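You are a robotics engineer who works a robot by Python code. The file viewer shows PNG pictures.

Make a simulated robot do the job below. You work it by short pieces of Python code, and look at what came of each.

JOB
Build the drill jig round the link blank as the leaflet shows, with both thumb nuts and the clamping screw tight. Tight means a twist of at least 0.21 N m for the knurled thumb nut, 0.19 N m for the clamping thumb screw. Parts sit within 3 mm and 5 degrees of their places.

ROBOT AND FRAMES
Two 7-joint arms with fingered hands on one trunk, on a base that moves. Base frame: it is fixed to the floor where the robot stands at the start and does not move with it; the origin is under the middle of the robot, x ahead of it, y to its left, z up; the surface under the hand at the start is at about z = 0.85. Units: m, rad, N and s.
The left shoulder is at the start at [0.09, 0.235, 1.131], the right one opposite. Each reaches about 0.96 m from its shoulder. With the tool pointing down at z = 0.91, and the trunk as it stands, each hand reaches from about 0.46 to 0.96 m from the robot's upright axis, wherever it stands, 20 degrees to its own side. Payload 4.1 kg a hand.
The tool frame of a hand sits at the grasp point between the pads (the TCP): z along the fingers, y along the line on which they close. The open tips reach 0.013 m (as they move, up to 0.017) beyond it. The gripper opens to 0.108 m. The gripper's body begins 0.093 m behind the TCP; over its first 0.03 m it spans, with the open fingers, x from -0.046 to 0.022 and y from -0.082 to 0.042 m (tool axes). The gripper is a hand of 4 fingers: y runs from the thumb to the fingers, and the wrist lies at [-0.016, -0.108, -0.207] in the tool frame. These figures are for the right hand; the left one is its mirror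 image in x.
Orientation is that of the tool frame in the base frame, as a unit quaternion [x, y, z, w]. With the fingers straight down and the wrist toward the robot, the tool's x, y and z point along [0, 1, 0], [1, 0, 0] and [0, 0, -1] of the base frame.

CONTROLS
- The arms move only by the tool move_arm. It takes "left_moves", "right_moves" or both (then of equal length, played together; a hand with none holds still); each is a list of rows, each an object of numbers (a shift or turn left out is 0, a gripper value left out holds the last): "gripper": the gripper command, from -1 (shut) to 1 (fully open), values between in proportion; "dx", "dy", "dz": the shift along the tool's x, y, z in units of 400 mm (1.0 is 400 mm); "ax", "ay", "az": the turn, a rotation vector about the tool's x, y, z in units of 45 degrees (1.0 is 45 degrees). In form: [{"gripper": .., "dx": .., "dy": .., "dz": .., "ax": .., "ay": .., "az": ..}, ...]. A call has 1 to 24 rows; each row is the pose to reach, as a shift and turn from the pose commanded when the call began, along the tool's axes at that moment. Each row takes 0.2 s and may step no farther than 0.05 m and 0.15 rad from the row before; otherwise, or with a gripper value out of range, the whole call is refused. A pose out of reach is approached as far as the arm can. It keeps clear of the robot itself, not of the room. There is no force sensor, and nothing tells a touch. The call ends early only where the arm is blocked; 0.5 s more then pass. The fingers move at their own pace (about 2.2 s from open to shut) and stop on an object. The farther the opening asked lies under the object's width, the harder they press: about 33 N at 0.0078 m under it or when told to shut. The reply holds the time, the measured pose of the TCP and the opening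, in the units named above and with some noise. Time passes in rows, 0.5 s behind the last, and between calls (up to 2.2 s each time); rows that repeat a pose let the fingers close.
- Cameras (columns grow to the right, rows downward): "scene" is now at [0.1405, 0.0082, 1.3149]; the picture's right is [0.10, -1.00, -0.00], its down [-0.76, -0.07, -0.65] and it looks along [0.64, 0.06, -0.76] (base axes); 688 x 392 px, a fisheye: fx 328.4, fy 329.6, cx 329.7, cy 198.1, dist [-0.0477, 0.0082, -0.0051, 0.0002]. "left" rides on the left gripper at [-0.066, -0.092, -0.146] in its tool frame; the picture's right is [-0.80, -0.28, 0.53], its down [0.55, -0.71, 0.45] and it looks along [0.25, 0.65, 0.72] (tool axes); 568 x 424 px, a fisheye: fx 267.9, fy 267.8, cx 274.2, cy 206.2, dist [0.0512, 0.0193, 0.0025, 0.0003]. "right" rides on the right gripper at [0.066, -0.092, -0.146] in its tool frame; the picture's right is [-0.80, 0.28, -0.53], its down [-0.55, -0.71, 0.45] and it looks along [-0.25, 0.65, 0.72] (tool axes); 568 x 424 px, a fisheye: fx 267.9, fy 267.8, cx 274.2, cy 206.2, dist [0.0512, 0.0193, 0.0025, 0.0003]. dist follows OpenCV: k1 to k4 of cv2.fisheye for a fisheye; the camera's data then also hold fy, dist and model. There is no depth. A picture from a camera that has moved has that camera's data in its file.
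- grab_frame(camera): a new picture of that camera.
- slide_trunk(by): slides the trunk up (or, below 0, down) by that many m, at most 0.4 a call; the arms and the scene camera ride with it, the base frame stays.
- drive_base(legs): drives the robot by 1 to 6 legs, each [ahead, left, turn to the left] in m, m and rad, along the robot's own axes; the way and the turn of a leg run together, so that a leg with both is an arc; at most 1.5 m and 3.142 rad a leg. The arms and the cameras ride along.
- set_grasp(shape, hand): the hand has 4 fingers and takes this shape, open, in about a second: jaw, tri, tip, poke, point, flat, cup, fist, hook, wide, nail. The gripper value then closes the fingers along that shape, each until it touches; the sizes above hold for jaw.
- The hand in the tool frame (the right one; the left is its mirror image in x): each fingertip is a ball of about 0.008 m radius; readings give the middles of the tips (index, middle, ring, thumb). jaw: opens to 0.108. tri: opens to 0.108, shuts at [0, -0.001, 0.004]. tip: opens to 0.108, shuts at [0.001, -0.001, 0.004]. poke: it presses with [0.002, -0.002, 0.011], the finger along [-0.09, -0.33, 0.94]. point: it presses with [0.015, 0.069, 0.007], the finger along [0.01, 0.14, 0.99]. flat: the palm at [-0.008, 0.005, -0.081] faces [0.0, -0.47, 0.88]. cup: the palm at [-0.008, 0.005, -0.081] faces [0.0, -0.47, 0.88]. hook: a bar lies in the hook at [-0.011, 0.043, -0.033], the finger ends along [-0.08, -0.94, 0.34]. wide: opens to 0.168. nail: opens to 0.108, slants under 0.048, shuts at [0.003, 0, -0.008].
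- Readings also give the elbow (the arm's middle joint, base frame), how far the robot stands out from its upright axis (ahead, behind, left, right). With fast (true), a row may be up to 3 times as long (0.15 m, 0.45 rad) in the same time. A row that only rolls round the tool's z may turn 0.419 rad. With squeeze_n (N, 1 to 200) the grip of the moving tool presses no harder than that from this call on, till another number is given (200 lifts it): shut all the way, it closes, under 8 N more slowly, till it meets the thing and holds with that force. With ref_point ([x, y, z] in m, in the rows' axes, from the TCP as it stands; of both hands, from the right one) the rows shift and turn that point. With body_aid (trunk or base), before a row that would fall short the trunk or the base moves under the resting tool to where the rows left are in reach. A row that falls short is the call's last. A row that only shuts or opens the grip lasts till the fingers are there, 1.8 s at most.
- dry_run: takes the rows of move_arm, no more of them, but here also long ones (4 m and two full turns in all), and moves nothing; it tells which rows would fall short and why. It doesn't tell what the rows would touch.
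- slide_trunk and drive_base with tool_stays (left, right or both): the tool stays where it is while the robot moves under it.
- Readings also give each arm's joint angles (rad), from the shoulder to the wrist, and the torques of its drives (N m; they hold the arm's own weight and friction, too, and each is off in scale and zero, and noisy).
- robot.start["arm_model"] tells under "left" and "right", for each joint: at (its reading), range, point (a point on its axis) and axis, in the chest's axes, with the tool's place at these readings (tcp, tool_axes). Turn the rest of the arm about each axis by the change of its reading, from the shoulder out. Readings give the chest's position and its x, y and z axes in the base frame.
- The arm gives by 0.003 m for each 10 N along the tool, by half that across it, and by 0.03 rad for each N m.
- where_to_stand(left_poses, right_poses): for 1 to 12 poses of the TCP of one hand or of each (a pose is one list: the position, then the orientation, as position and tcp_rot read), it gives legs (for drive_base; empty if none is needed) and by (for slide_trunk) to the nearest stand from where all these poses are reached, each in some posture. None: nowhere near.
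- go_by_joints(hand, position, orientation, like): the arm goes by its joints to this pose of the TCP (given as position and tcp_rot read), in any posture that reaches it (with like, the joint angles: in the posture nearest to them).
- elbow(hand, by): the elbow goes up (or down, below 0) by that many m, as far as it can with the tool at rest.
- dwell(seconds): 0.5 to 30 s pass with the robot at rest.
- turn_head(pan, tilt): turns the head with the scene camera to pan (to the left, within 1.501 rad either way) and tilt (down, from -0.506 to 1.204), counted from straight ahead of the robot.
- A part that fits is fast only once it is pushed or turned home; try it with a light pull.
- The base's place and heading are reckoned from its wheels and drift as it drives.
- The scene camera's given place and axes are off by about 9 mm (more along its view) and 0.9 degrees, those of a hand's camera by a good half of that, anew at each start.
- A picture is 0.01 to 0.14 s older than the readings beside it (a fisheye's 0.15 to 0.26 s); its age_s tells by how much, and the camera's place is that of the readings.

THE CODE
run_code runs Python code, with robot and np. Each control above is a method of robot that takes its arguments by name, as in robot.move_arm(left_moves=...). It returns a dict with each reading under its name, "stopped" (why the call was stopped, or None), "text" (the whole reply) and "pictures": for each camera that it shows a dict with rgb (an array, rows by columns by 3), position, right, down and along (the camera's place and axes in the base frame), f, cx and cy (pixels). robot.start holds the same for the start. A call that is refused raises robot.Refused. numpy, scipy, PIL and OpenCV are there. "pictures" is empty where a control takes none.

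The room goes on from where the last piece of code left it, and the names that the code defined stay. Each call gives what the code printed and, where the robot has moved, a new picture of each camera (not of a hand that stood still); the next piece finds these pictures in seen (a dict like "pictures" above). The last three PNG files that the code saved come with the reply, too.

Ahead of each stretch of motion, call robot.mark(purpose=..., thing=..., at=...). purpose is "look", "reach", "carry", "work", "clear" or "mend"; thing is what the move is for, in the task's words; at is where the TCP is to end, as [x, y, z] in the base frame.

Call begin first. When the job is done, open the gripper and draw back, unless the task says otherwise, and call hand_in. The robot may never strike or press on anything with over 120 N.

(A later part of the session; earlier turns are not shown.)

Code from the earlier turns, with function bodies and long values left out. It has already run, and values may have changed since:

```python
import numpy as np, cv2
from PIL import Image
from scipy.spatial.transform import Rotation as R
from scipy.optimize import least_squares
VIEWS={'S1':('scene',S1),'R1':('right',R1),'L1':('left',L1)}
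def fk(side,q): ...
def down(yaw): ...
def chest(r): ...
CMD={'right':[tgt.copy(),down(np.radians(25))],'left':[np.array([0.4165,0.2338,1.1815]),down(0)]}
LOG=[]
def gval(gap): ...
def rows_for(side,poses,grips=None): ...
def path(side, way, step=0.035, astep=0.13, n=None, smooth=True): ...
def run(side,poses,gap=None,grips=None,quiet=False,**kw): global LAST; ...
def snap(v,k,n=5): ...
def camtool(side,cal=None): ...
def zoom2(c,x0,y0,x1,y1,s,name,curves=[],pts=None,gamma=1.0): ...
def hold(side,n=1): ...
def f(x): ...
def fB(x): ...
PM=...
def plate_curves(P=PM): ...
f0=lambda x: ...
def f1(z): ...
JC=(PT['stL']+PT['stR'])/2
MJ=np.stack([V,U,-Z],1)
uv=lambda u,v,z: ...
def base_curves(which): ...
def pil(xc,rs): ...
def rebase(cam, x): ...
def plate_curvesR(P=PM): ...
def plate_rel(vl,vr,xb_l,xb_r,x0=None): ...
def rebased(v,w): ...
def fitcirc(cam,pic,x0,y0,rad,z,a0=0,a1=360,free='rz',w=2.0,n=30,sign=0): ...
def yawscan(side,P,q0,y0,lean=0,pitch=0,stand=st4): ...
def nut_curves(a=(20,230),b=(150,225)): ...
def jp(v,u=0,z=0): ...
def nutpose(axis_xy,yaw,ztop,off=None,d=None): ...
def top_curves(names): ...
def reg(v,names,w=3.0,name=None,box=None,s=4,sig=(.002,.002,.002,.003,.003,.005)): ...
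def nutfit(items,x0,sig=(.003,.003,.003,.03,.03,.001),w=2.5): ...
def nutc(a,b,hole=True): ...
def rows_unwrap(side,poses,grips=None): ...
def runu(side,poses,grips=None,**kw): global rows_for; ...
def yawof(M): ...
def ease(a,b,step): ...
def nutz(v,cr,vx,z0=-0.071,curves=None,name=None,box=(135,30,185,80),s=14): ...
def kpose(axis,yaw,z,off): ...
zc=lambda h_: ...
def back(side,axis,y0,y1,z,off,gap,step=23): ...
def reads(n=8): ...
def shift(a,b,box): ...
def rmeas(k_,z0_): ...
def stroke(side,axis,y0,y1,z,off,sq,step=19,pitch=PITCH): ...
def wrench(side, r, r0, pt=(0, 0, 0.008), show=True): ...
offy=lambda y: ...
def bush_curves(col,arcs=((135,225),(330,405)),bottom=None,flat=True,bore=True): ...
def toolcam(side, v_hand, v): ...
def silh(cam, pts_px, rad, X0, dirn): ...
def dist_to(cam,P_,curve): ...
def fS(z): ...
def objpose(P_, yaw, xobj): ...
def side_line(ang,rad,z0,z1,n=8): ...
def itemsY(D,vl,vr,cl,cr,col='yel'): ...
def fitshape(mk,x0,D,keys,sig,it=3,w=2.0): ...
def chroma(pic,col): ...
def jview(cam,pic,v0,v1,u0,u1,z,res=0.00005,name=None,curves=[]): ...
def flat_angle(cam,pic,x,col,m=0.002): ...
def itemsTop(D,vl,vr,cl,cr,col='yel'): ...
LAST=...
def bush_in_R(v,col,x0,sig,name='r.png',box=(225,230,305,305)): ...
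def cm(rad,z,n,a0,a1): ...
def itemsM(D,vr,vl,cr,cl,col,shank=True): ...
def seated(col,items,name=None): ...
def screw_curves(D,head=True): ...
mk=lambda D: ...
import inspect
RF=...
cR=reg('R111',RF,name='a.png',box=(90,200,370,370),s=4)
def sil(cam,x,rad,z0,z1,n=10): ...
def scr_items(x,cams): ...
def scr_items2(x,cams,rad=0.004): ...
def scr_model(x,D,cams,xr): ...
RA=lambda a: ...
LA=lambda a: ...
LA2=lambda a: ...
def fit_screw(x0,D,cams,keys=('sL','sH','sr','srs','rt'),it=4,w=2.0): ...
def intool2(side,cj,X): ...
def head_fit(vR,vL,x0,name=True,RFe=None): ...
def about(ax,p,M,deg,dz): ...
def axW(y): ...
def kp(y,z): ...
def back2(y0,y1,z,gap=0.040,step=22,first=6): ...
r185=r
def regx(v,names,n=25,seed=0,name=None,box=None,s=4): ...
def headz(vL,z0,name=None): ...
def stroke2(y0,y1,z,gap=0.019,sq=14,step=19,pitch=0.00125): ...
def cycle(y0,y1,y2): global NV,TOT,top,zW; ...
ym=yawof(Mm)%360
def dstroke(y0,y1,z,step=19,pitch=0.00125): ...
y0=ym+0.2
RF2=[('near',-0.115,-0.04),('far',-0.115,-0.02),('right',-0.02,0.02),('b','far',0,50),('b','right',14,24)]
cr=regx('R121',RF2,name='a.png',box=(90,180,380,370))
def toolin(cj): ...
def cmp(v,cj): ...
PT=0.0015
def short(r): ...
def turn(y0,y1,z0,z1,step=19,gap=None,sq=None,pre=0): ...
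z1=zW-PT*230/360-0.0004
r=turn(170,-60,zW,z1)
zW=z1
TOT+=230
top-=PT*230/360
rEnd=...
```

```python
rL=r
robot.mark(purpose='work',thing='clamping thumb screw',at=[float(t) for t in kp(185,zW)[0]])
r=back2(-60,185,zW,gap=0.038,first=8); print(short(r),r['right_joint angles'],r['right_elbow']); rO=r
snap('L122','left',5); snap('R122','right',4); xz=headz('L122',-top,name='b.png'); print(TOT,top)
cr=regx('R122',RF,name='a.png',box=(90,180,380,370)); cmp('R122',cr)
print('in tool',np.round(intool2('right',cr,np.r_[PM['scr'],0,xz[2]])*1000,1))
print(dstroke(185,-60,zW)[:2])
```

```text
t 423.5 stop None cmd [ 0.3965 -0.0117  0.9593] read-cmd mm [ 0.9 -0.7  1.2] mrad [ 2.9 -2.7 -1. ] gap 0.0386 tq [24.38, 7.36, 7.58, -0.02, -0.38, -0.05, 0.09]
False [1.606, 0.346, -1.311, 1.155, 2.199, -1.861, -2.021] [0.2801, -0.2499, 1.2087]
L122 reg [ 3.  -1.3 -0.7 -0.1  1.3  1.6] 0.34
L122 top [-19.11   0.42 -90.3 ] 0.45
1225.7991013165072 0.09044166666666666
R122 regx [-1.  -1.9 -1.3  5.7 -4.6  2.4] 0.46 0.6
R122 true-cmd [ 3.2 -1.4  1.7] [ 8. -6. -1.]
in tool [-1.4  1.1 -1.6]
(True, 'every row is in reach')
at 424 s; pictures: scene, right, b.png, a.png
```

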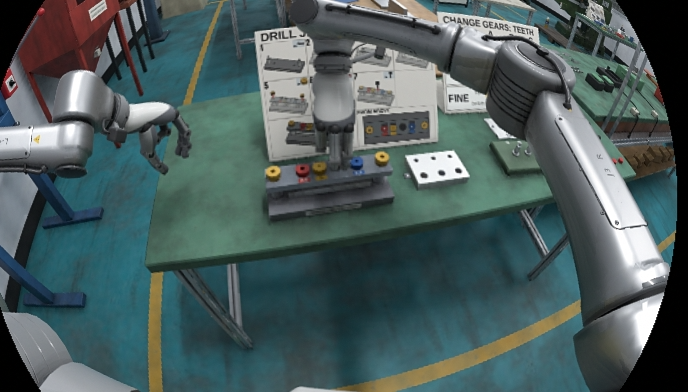

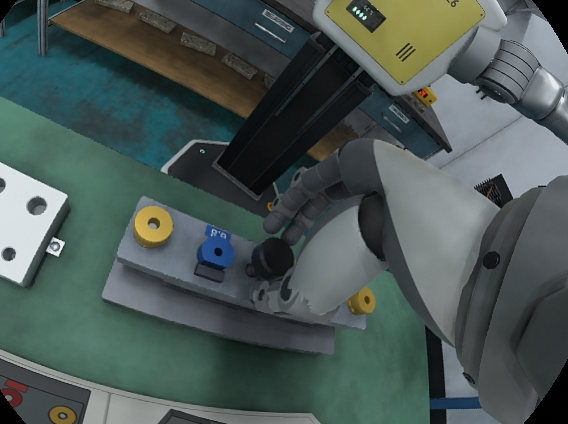

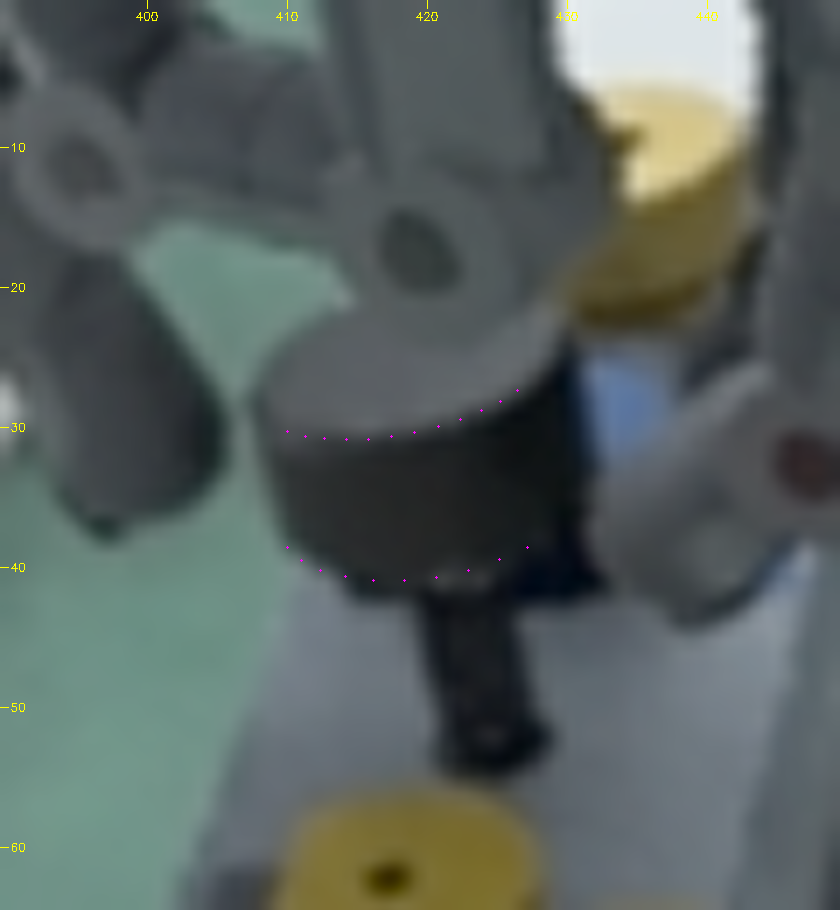

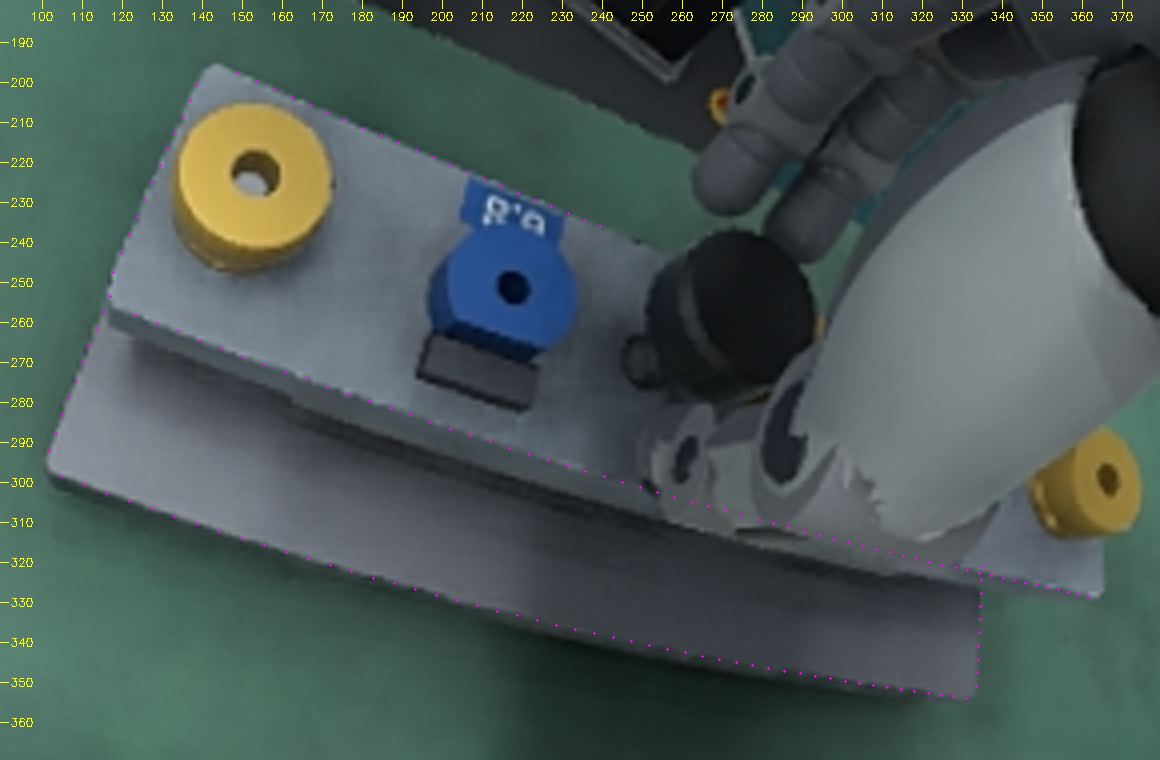

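```python
CMD['right']=[CMD['right'][0]+np.array([-0.0004,-0.0020,0.0002]),R.from_rotvec([-0.0025,-0.007,0.003]).as_matrix()@CMD['right'][1]]
zW=0.9588; top=0.0903
def gstroke(y0,y1,gap=0.018,sq=18,step=19,move=True):
    global zW,TOT,top
    z1=zW-PT*(y0-y1)/360; ys=ease(y0,y1,step)
    ps=([kp(y0,zW)] if move else [])+[kp(y0,zW)]+[kp(y,zW+(z1-zW)*(y0-y)/(y0-y1)) for y in ys]
    g=([gval(0.033)] if move else [])+[gval(gap)]*(len(ys)+1)
    robot.mark(purpose='work',thing='clamping thumb screw',at=[float(t) for t in ps[-1][0]])
    r=runu('right',ps,grips=g,squeeze_n=sq)
    if short(r): print('SHORT',r['text'])
    zW=z1; TOT+=y0-y1; top-=PT*(y0-y1)/360; print(r['right_joint angles'],r['right_fingertips']); return r
r=gstroke(185,20)
snap('R123','right',4); snap('L123','left',5); zoom2(VIEWS['R123'][1],200,190,340,330,7,'a.png',gamma=0.7); xz=headz('L123',-top,name='b.png'); print(top)
print(dstroke(20,-60,zW)[:2])
```

```text
t 427.5 stop None cmd [ 0.3948 -0.0133  0.9581] read-cmd mm [ 2.8 -1.4  1. ] mrad [ 8.2 -5.7 -8.1] gap 0.0222 tq [20.87, 3.15, 10.2, 0.15, -1.6, 1.28, 0.28]
[1.752, 0.747, -1.815, 2.133, 0.824, -1.019, 1.747] [[0.0104, 0.0192, 0.0041], [-0.0096, 0.0161, 0.0038], [-0.0271, -0.0054, -0.071], [-0.001, -0.0192, 0.003]]
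L123 reg [ 2.1 -1.7 -0.6 -1.5  1.8  2.2] 0.29
L123 top [-19.11   0.24 -89.74] 0.48
0.08961250000000001
(True, 'every row is in reach')
at 427 s; pictures: scene, right, a.png, b.png
```

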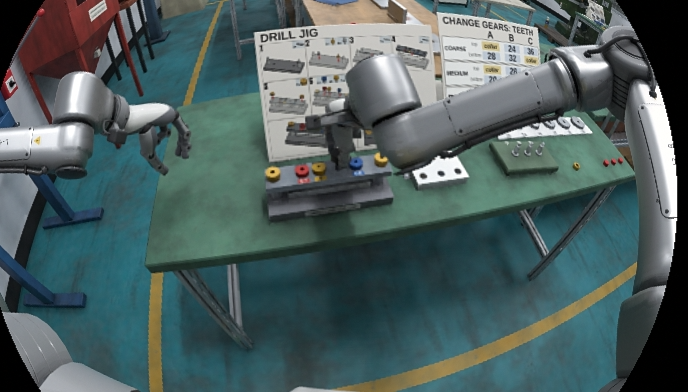

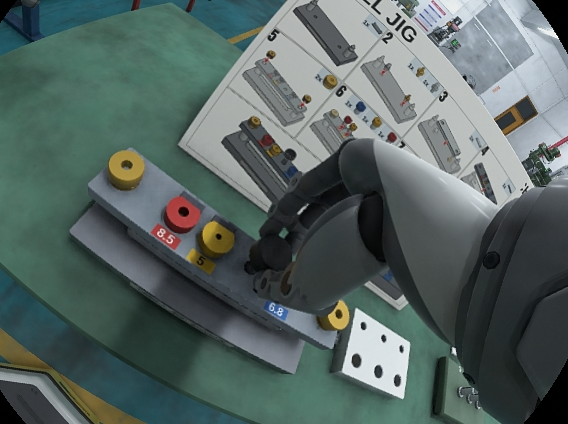

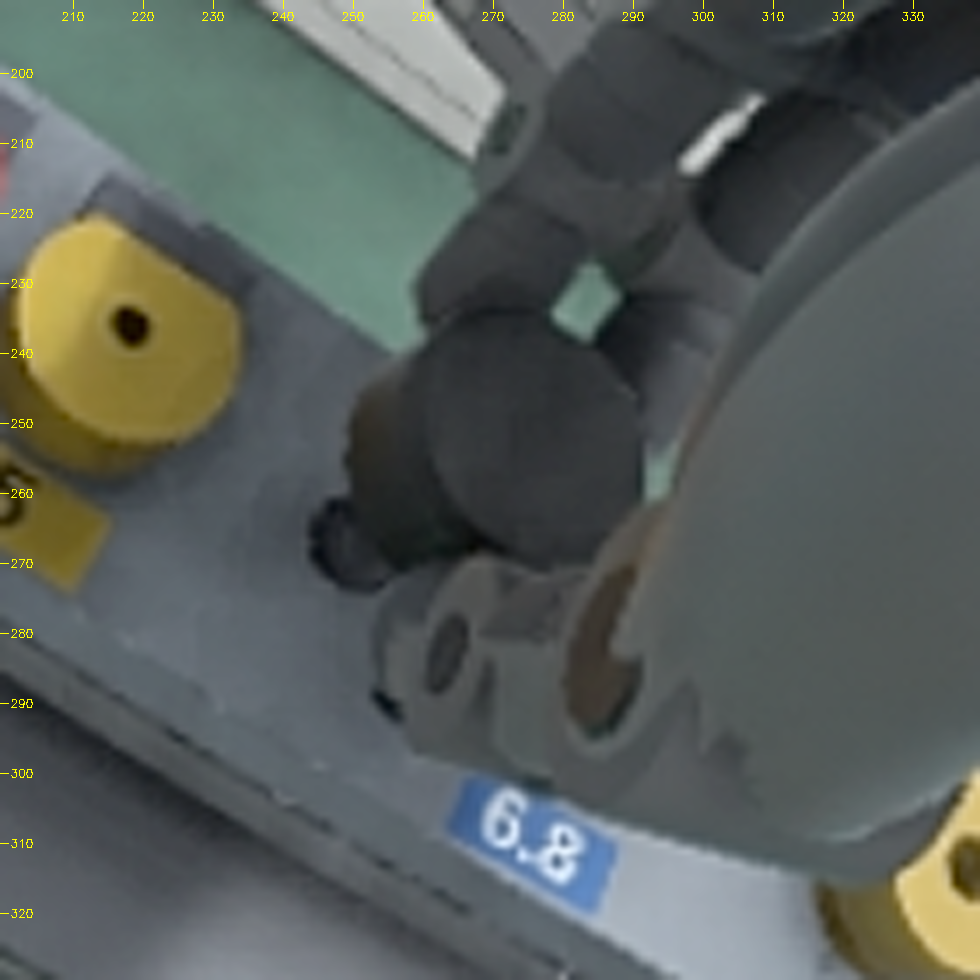

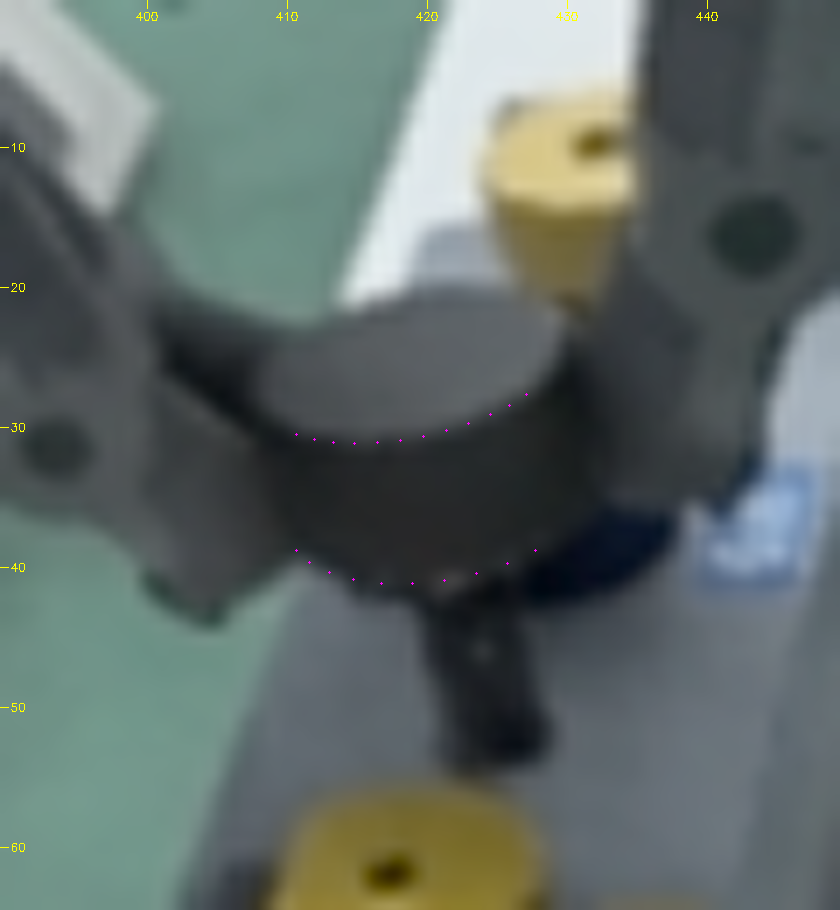

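```python
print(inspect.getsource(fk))
AM=robot.start['arm_model']['right']
def frames(q):
    pts=np.array(AM['point'],float); axs=np.array(AM['axis'],float); Rs=[]; Rc=np.eye(3); pts=pts.copy(); axs=axs.copy()
    for i in range(7):
        Q=R.from_rotvec(axs[i]/np.linalg.norm(axs[i])*(q[i]-AM['at'][i])).as_matrix()
        pts[i+1:]=(pts[i+1:]-pts[i])@Q.T+pts[i]; axs[i+1:]=axs[i+1:]@Q.T; Rc=Q@Rc; Rs.append(Rc.copy())
    return pts,axs,Rs
def regress(r):
    cp,Rch=chest(r); g=Rch.T@np.array([0,0,9.81]); pts,axs,Rs=frames(r['right_joint angles']); Y=np.zeros((7,28))
    for j in range(7):
        for i in range(j,7):
            Y[j,4*i]=axs[j]@np.cross(pts[i]-pts[j],g)
            for k in range(3): Y[j,4*i+1+k]=axs[j]@np.cross(Rs[i][:,k],g)
    return Y
RS=[e['r'] for e in LOG]; RS=[q for q in RS if 'right_joint torques' in q]
# thin out repeats of one posture
keep=[];cnt={}
for q in RS:
    key=tuple(np.round(np.array(q['right_joint angles'])*20).astype(int)); cnt[key]=cnt.get(key,0)+1
    if cnt[key]<=4: keep.append(q)
Ys=np.array([regress(q) for q in keep]); Ts=np.array([q['right_joint torques'] for q in keep]); S_=np.array([.8,.8,.7,.5,.2,.2,.05])
def fg(z): return np.r_[(((Ys@z[:28])*(1+z[28:35])+z[35:]-Ts)/S_).ravel(),z[:28]/np.tile([5,.5,.5,.5],7),z[28:35]/0.05,z[35:]/np.array([1,1,1,1,.3,.3,.2])]
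sg=least_squares(fg,np.zeros(42),loss='soft_l1'); sg=least_squares(fg,sg.x,loss='cauchy'); GZ=sg.x
res=((Ys@GZ[:28])*(1+GZ[28:35])+GZ[35:]-Ts); print(len(keep),np.round(1.48*np.median(np.abs(res),0),3),np.round(GZ[28:],2))
def wr(r,pt=(0,0,0.006)):
    r0=dict(r); r0['right_joint torques']=(regress(r)@GZ[:28])*(1+GZ[28:35])+GZ[35:]
    print(r['time_s'],np.round(np.array(r['right_joint torques'])-r0['right_joint torques'],2),end=' '); return wrench('right',r,r0,pt=pt)
for e in LOG[-18:]: wr(e['r'])
```

```text
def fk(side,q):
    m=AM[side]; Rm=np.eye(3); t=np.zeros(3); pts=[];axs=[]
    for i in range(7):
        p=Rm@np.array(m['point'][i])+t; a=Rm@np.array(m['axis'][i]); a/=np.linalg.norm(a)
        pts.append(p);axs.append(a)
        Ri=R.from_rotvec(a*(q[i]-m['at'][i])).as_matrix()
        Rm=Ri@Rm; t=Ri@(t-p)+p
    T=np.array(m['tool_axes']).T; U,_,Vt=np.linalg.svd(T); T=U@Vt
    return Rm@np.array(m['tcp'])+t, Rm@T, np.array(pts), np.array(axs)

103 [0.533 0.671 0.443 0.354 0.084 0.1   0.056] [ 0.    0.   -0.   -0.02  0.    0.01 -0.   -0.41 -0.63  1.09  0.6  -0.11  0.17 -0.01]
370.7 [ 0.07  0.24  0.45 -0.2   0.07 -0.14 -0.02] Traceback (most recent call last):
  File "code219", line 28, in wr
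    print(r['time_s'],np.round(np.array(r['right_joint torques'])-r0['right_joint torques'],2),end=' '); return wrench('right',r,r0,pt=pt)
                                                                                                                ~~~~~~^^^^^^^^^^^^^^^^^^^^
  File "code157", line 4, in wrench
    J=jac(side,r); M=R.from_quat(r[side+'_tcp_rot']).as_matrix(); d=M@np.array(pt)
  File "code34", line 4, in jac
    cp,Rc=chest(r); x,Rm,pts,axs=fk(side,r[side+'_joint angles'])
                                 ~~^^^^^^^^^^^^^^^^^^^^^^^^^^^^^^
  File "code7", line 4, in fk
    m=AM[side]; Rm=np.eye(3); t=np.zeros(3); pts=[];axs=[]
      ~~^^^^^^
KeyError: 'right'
at 427 s; pictures: none, as the robot has not moved
```

```python
AM=robot.start['arm_model']; AMR=AM['right']
def frames(q):
    pts=np.array(AMR['point'],float); axs=np.array(AMR['axis'],float); Rs=[]; Rc=np.eye(3)
    for i in range(7):
        Q=R.from_rotvec(axs[i]/np.linalg.norm(axs[i])*(q[i]-AMR['at'][i])).as_matrix()
        pts[i+1:]=(pts[i+1:]-pts[i])@Q.T+pts[i]; axs[i+1:]=axs[i+1:]@Q.T; Rc=Q@Rc; Rs.append(Rc.copy())
    return pts,axs,Rs
for e in LOG[-18:]: print(round(yawof(R.from_quat(e['r']['right_tcp_rot']).as_matrix())),e['r']['right_finger_gap'],end=' '); wr(e['r'])
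```

```text
-176 0.0231 370.7 [ 0.07  0.24  0.45 -0.2   0.07 -0.14 -0.02] F tool [-0.2 -0.2  0.8] twist -0.04 +- 0.08
-175 0.023 372.2 [-0.29  0.31  0.12  0.18  0.   -0.15 -0.01] F tool [-0.5 -0.4 -0. ] twist -0.05 +- 0.08
-175 0.0237 373.3 [ 0.06 -0.06  0.45 -0.55 -0.02 -0.02 -0.04] F tool [0.1 0.5 0.5] twist -0.04 +- 0.08
-175 0.0237 374.4 [ 0.64  0.73  0.44  0.24 -0.01  0.06 -0.04] F tool [0.3 0.5 1.2] twist -0.04 +- 0.08
-175 0.0233 375.5 [-0.48 -0.97 -0.03  0.35  0.15  0.12 -0.13] F tool [ 0.8 -0.4 -1.1] twist -0.12 +- 0.08
-175 0.0244 376.6 [-4.14 -2.12 -1.82 -0.18 -0.35  0.75 -0.16] F tool [ 0.8  1.2 -8.6] twist -0.04 +- 0.08
-60 0.025 380.7 [-2.57 -0.61  0.18 -0.24  0.1   0.54 -0.01] F tool [-1.5  0.3 -4.1] twist -0.03 +- 0.08
-175 0.0425 385.7 [ 0.19 -0.18 -0.57 -0.1  -0.13 -0.06  0.  ] F tool [-0.4  0.2 -0.3] twist -0.01 +- 0.07
-60 0.0216 390.4 [ 0.21 -1.2   0.9  -0.78 -0.23  0.54  0.04] F tool [-2.   1.6 -0.6] twist -0.00 +- 0.08
-170 0.0386 395.0 [ 0.68  0.14 -0.09 -0.35 -0.02 -0.05  0.03] F tool [-0.1  0.3  0.9] twist 0.03 +- 0.07
-60 0.0229 399.4 [-0.09 -1.38  0.46  0.18 -0.16  0.22  0.  ] F tool [-0.6  1.3 -0.1] twist -0.01 +- 0.08
-152 0.0396 404.4 [-1.21 -0.27  0.39 -0.06  0.08 -0.05 -0.08] F tool [-0.  -0.5 -1.1] twist -0.08 +- 0.07
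40 0.0237 407.9 [-0.19  0.45  0.01  0.1   0.01 -0.04  0.07] F tool [-0.1  0.3  0.2] twist 0.08 +- 0.08
-102 0.0386 411.9 [ 0.13  0.48 -0.09  0.02  0.09 -0.02  0.02] F tool [ 0.2 -0.3  0.2] twist 0.04 +- 0.08
170 0.0239 414.4 [-1.42  1.99 -0.81  0.49 -0.05 -0.95  0.18] F tool [-4.2 -1.1 -0.1] twist 0.00 +- 0.07
-60 0.0245 418.2 [-1.48 -0.11 -0.08  0.28  0.01 -0.34  0.09] F tool [ 0.4 -0.9 -0.7] twist 0.11 +- 0.08
-175 0.0386 423.5 [ 0.57  0.15 -0.08 -0.2  -0.09  0.02  0.03] F tool [-0.   0.5  0.6] twist 0.04 +- 0.07
20 0.0222 427.5 [ 0.44 -2.79  1.87  0.77 -0.33  0.99  0.22] F tool [-4.9 -1.2 -0.4] twist 0.01 +- 0.07
at 427 s; pictures: none, as the robot has not moved
```

```python
offW=np.array([0.0014,0.0016,0.0])
z1=zW-PT*80/360
robot.mark(purpose='work',thing='clamping thumb screw',at=[float(t) for t in kp(-60,z1)[0]])
r=turn(20,-60,zW,z1); zW=z1; TOT+=80; top-=PT*80/360; w=wr(r)
if w[5]<0.15 and not short(r):
    robot.mark(purpose='work',thing='clamping thumb screw',at=[float(t) for t in kp(185,zW)[0]])
    r=back2(-60,185,zW,gap=0.038,first=8); print(short(r),r['right_joint angles'],r['right_elbow']); rO=r
    snap('L124','left',5); snap('R124','right',4); xz=headz('L124',-top,name='b.png'); print(TOT,top)
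    cr=regx('R124',RF); cmp('R124',cr)
    print('in tool',np.round(intool2('right',cr,np.r_[PM['scr'],0,xz[2]])*1000,1))
    print(dstroke(185,-60,zW)[:2])
```

```text
t 429.2 stop None cmd [ 0.394  -0.0116  0.9578] read-cmd mm [2.6 1.  1.1] mrad [ 6.5 -8.6  0.3] gap 0.0223 tq [20.68, 6.69, 8.11, -1.37, -1.35, 0.29, 0.18]
429.2 [-0.64 -1.12  0.38 -0.05 -0.01  0.63  0.12] F tool [-1.5  1.8 -1.9] twist 0.13 +- 0.08
t 434.1 stop None cmd [ 0.3965 -0.0108  0.9578] read-cmd mm [1.7 2.9 2.4] mrad [ 9.5 10.3 -9.5] gap 0.0403 tq [24.31, 7.25, 7.3, 0.26, -0.34, -0.11, 0.06]
False [1.6, 0.332, -1.306, 1.131, 2.197, -1.864, -2.025] [0.2788, -0.2473, 1.2082]
L124 reg [ 1.8 -1.8 -0.5  0.   1.8  1.3] 0.28
L124 top [-19.11   0.13 -89.59] 0.37
1470.7991013165072 0.08927916666666667
R124 regx [ -3.6  -1.8   0.    5.3 -10.9 -14.9] 0.38 0.65
R124 true-cmd [3.9 2.1 1.2] [ 16.6   4.  -22.6]
in tool [ 2.9  2.2 -3. ]
(True, 'every row is in reach')
at 434 s; pictures: scene, right, b.png
```

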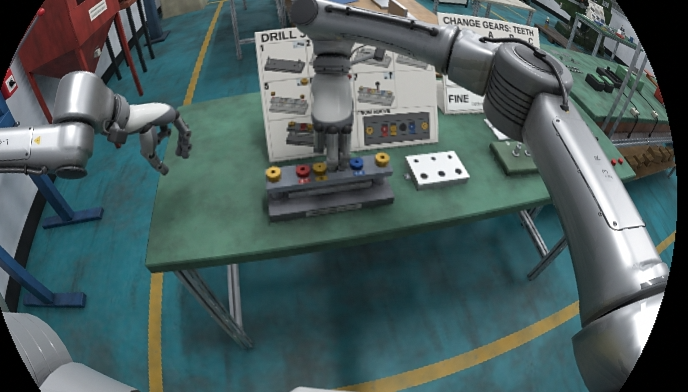

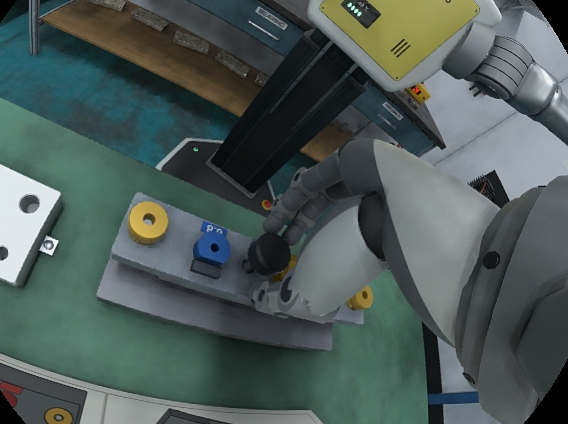

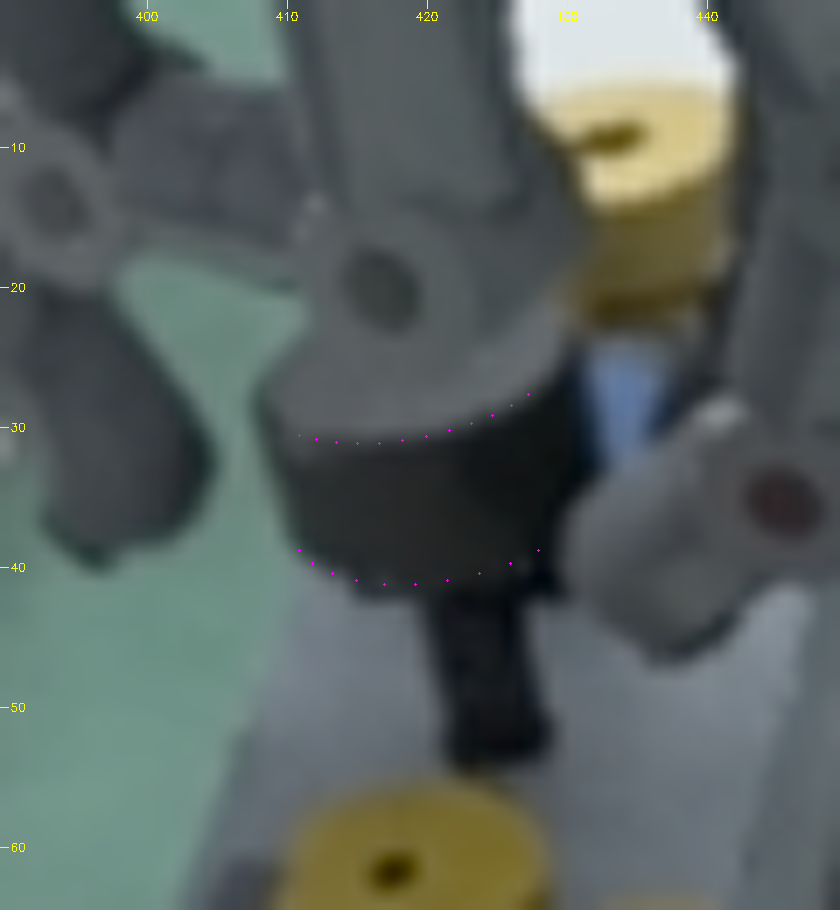

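```python
g=robot.grab_frame(camera='left'); print([k for k in g if 'torq' in k], g['text'][:200])
CMD['right']=[CMD['right'][0]+np.array([0.0003,0.0011,0.0003]),R.from_rotvec([0.002,0.004,-0.002]).as_matrix()@CMD['right'][1]]
offW=np.array([0.0012,0.0016,0.0]); top=0.0895; zW=0.9582
r=gstroke(185,135,gap=0.016,sq=26,step=12); w=wr(r); T1=r
snap('R125','right',4); zoom2(VIEWS['R125'][1],200,190,340,330,7,'a.png',gamma=0.7)
```

```text
[] taken
t 436.5 stop None cmd [ 0.3973 -0.0126  0.958 ] read-cmd mm [2.3 2.3 1. ] mrad [3.7 1.5 6.8] gap 0.0216 tq [22.41, 8.79, 7.77, 0.86, 0.44, -0.72, 0.45]
[1.571, 0.586, -1.36, 1.424, 2.288, -1.302, -1.323] [[0.0093, 0.0193, 0.0037], [-0.0103, 0.0162, 0.0033], [-0.0264, -0.0044, -0.071], [-0.0009, -0.0191, 0.0025]]
436.5 [-1.19  1.9  -1.22  1.01  0.62 -1.16  0.39] F tool [-6.   0.1  0.8] twist 0.18 +- 0.07
at 436 s; pictures: scene, right, a.png
```

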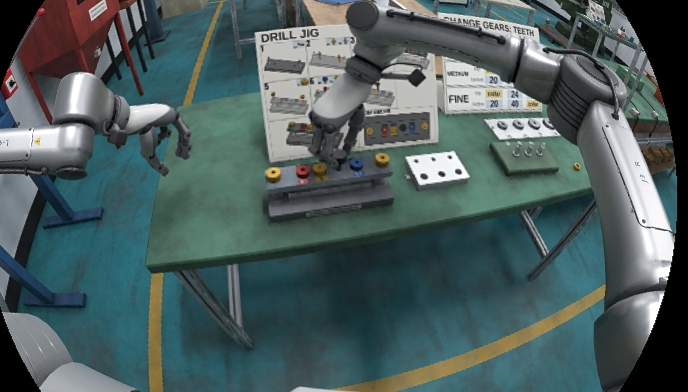

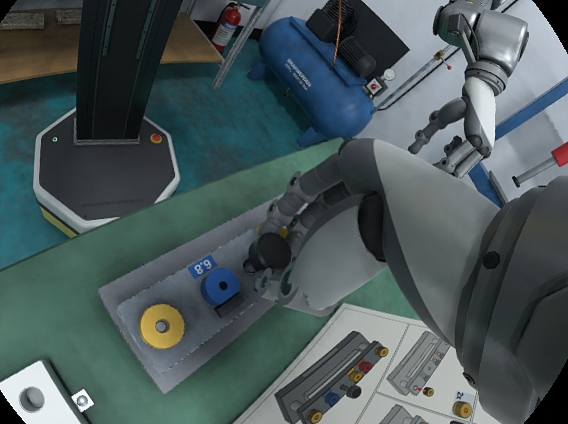

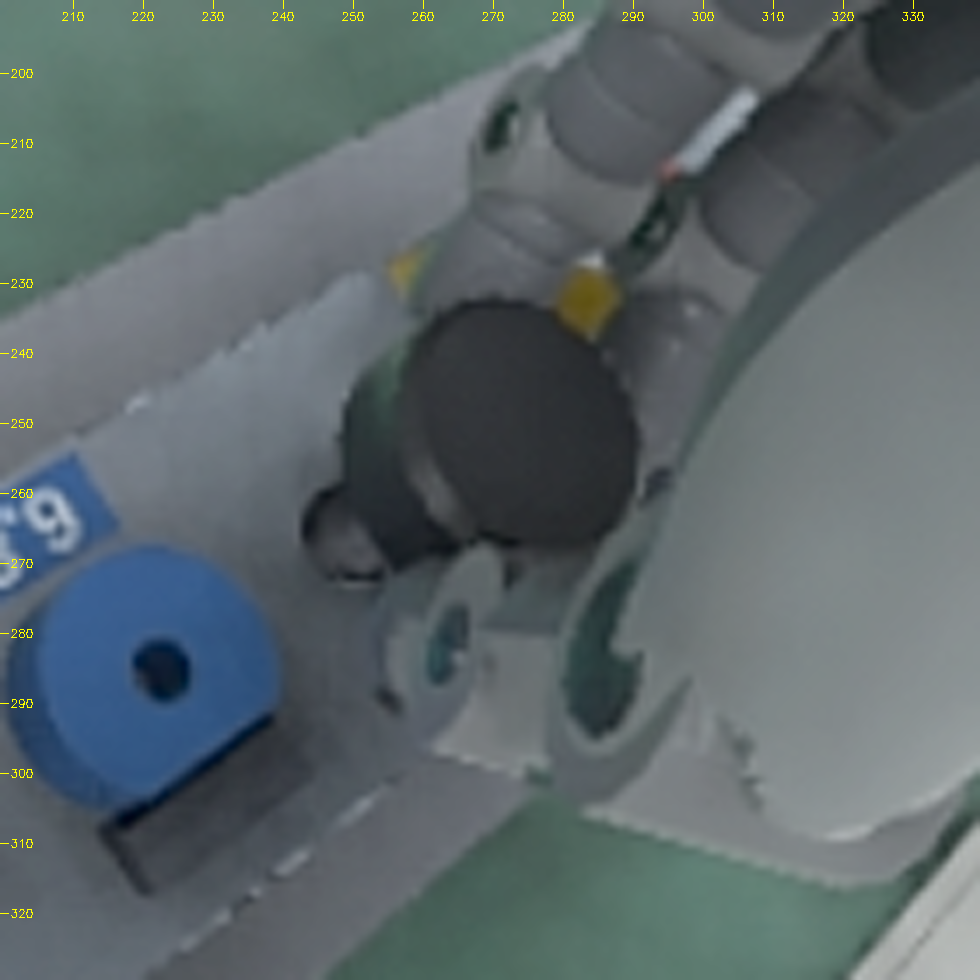

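```python
z1=zW-PT*40/360
robot.mark(purpose='work',thing='clamping thumb screw',at=[float(t) for t in kp(95,z1)[0]])
r=turn(135,95,zW,z1,step=11); zW=z1; TOT+=40; w=wr(r); T2=r; print(r['right_fingertips'],r['right_joint angles'])
snap('R126','right',4); snap('L126','left',5); zoom2(VIEWS['R126'][1],200,190,340,330,7,'a.png',gamma=0.7); zoom2(VIEWS['L126'][1],385,0,455,75,12,'b.png',gamma=0.7)
```

```text
t 438.0 stop None cmd [ 0.3969 -0.0138  0.9578] read-cmd mm [-3.   1.2  2.1] mrad [7.9 2.3 8.8] gap 0.0222 tq [22.65, 8.96, 10.07, -4.65, -1.83, 2.44, 0.01]
438.0 [ 0.48  2.59  0.89 -3.56 -1.15  1.5  -0.05] F tool [ 8.1 -1.7 -0.7] twist 0.36 +- 0.08
[[0.0089, 0.0159, 0.003], [-0.0087, 0.0198, 0.0043], [-0.0264, -0.0044, -0.071], [-0.0009, -0.0191, 0.0025]] [1.674, 0.778, -1.597, 1.794, 2.08, -0.688, -0.553]
at 438 s; pictures: scene, right, a.png, b.png
```

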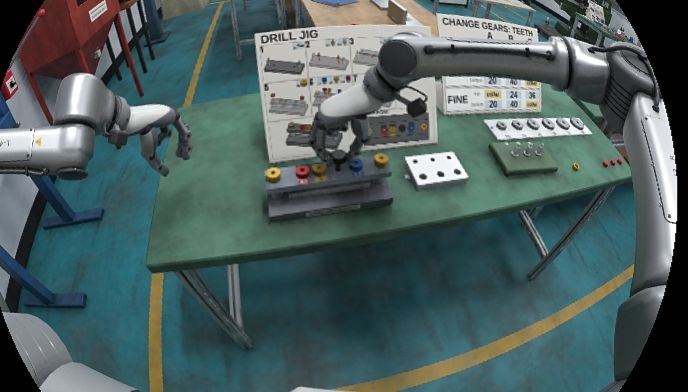

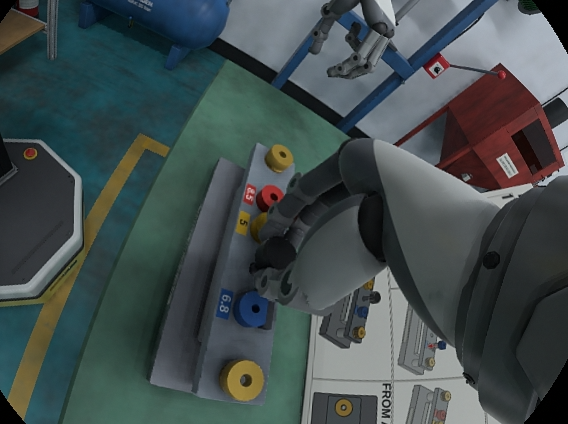

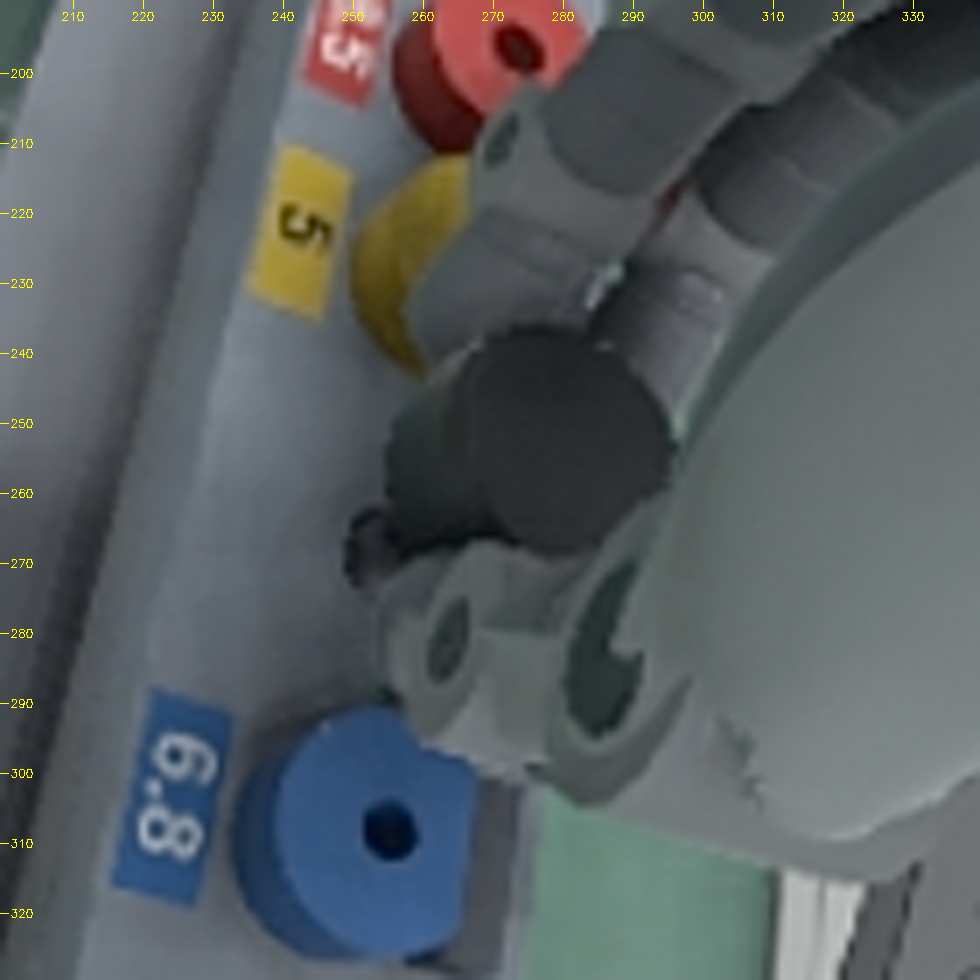

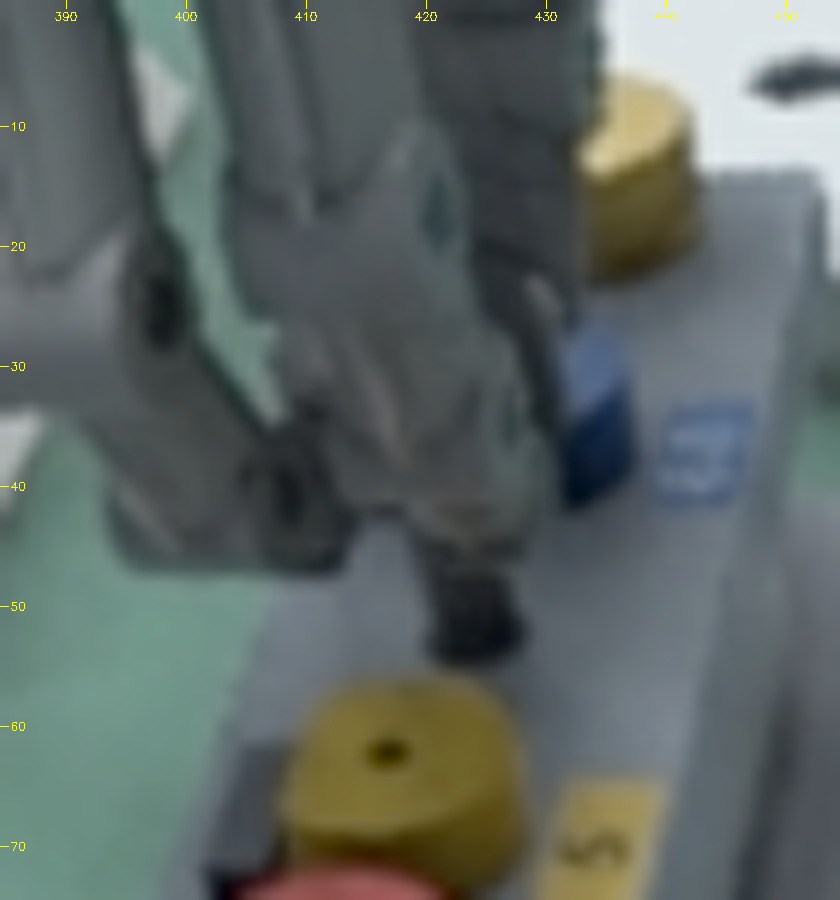

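```python
TT=[T2]
for i in range(2):
    r=robot.dwell(seconds=0.5); LAST=r; TT.append({k:v for k,v in r.items() if k!='pictures'}); wr(r)
Tm_=dict(TT[-1]); Tm_['right_joint torques']=np.mean([t['right_joint torques'] for t in TT],0); wr(Tm_)
```

```text
438.5 [ 0.77  2.25  0.93 -3.03 -0.91  1.19  0.02] F tool [ 6.3 -1.   0.3] twist 0.35 +- 0.08
439.0 [ 0.61  2.14  1.   -2.9  -1.01  1.16  0.04] F tool [ 6.4 -1.   0.1] twist 0.37 +- 0.08
439.0 [ 0.63  2.33  0.94 -3.17 -1.02  1.28  0.01] F tool [ 6.9 -1.2 -0.1] twist 0.36 +- 0.08
at 439 s; pictures: scene
```

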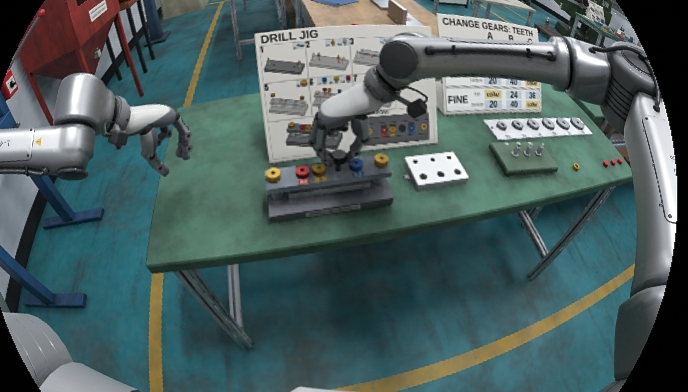

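```python
robot.mark(purpose='clear',thing='clamping thumb screw',at=[float(t) for t in CMD['right'][0]])
r=run('right',hold('right',1),gap=0.046,squeeze_n=200); rRel=r; wr(r)
for t in TT+[Tm_]: wrench('right',t,r,pt=(-0.001,0.001,0.006))
snap('R127','right',4); snap('L127','left',5); zoom2(VIEWS['R127'][1],180,170,360,350,5,'a.png',gamma=0.7)
```

```text
t 440.5 stop None cmd [ 0.3969 -0.0138  0.9578] read-cmd mm [0.5 1.4 1.9] mrad [ 6.   0.3 -1.2] gap 0.0479 tq [21.57, 5.83, 9.46, -1.33, -0.63, 0.92, 0.02]
440.5 [-0.58 -0.54  0.3  -0.22  0.06 -0.03 -0.04] F tool [ 0.2 -0.4 -0.7] twist -0.04 +- 0.08
F tool [ 7.8 -1.2  0.1] twist 0.38 +- 0.08
F tool [ 6.1 -0.6  1. ] twist 0.38 +- 0.08
F tool [ 6.1 -0.6  0.8] twist 0.40 +- 0.08
F tool [ 6.7 -0.8  0.6] twist 0.39 +- 0.08
at 441 s; pictures: scene, right, a.png
```

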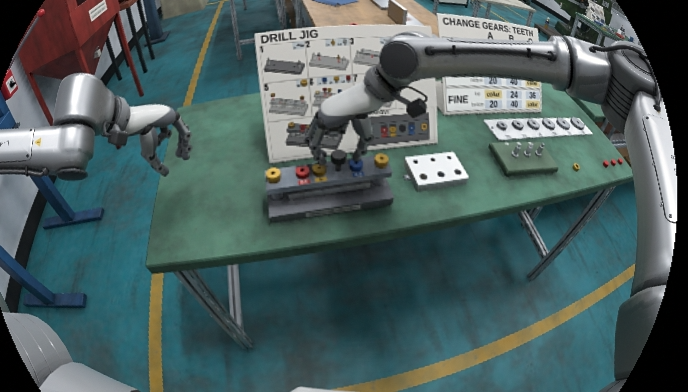

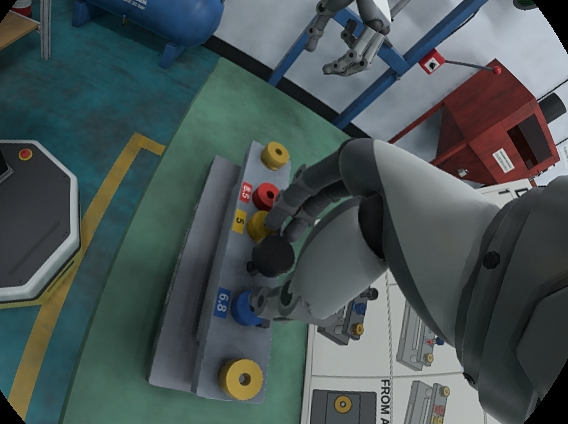

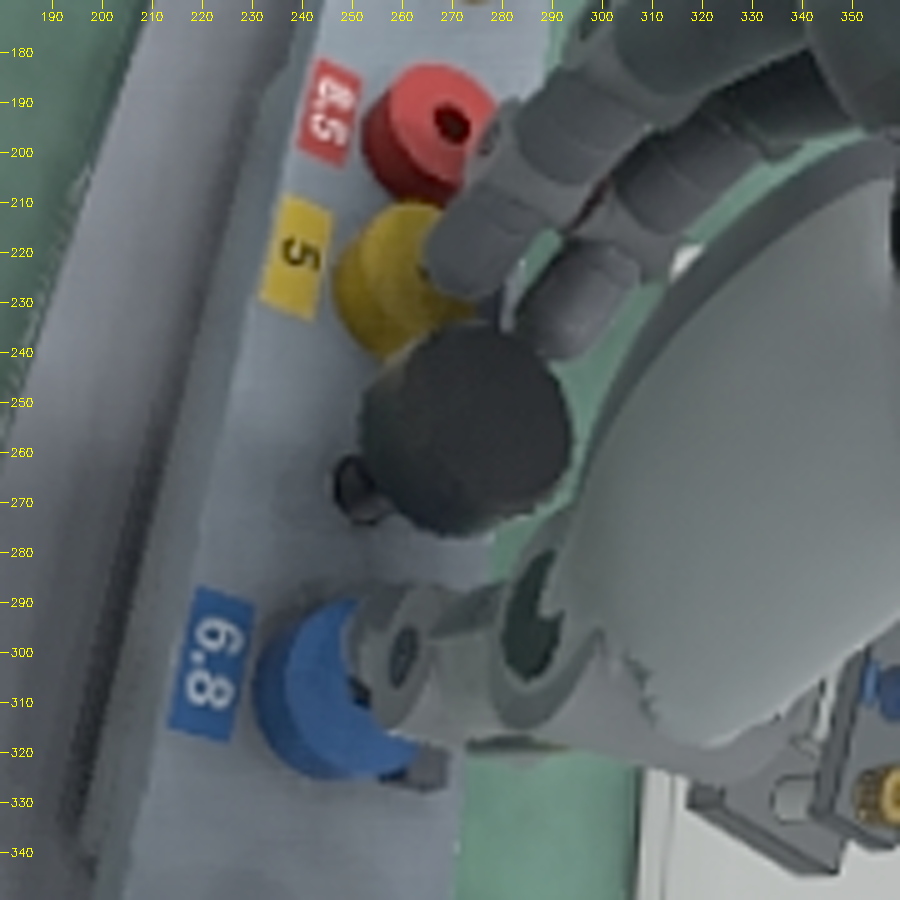

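```python
p,M=CMD['right']
way=[(p+np.array([0,0,0.045]),M),(np.array([0.385,-0.07,1.025]),down(np.radians(82))),(np.array([0.36,-0.19,1.03]),down(np.radians(58)))]
ps=path('right',way,step=0.035)
d=robot.dry_run(right_moves=rows_for('right',ps)); print(d['text'][:200],len(ps))
if d['text'].startswith('every row'):
    robot.mark(purpose='clear',thing='clamping thumb screw',at=[0.36,-0.19,1.03])
    gr=[gval(0.046)]*2+[1.0]*(len(ps)-2)
    r=run('right',ps,grips=gr); print(short(r))
    snap('R128','right',6); snap('L128','left',6); snap('S128','scene',6)
    zoom2(VIEWS['S128'][1],245,20,465,235,5,'a.png'); zoom2(VIEWS['L128'][1],350,0,490,190,6,'b.png'); Image.fromarray(VIEWS['R128'][1]['rgb']).resize((1136,848),Image.BICUBIC).save('c.png')
```

```text
every row is in reach
right fingertips at the last pose, as now bent (base frame): [[0.369, -0.158, 1.027], [0.384, -0.167, 1.027], [0.379, -0.21, 1.092], [0.346, -0.217, 1.028]] 8
t 442.7 stop None cmd [ 0.36 -0.19  1.03] read-cmd mm [ 0.  -0.5  1.9] mrad [ 5.8 -1.7 -0.8] gap 0.1083 tq [15.59, -0.52, 8.02, -1.95, -0.89, 0.94, 0.0]
False
at 443 s; pictures: scene, right, a.png, b.png, c.png
```

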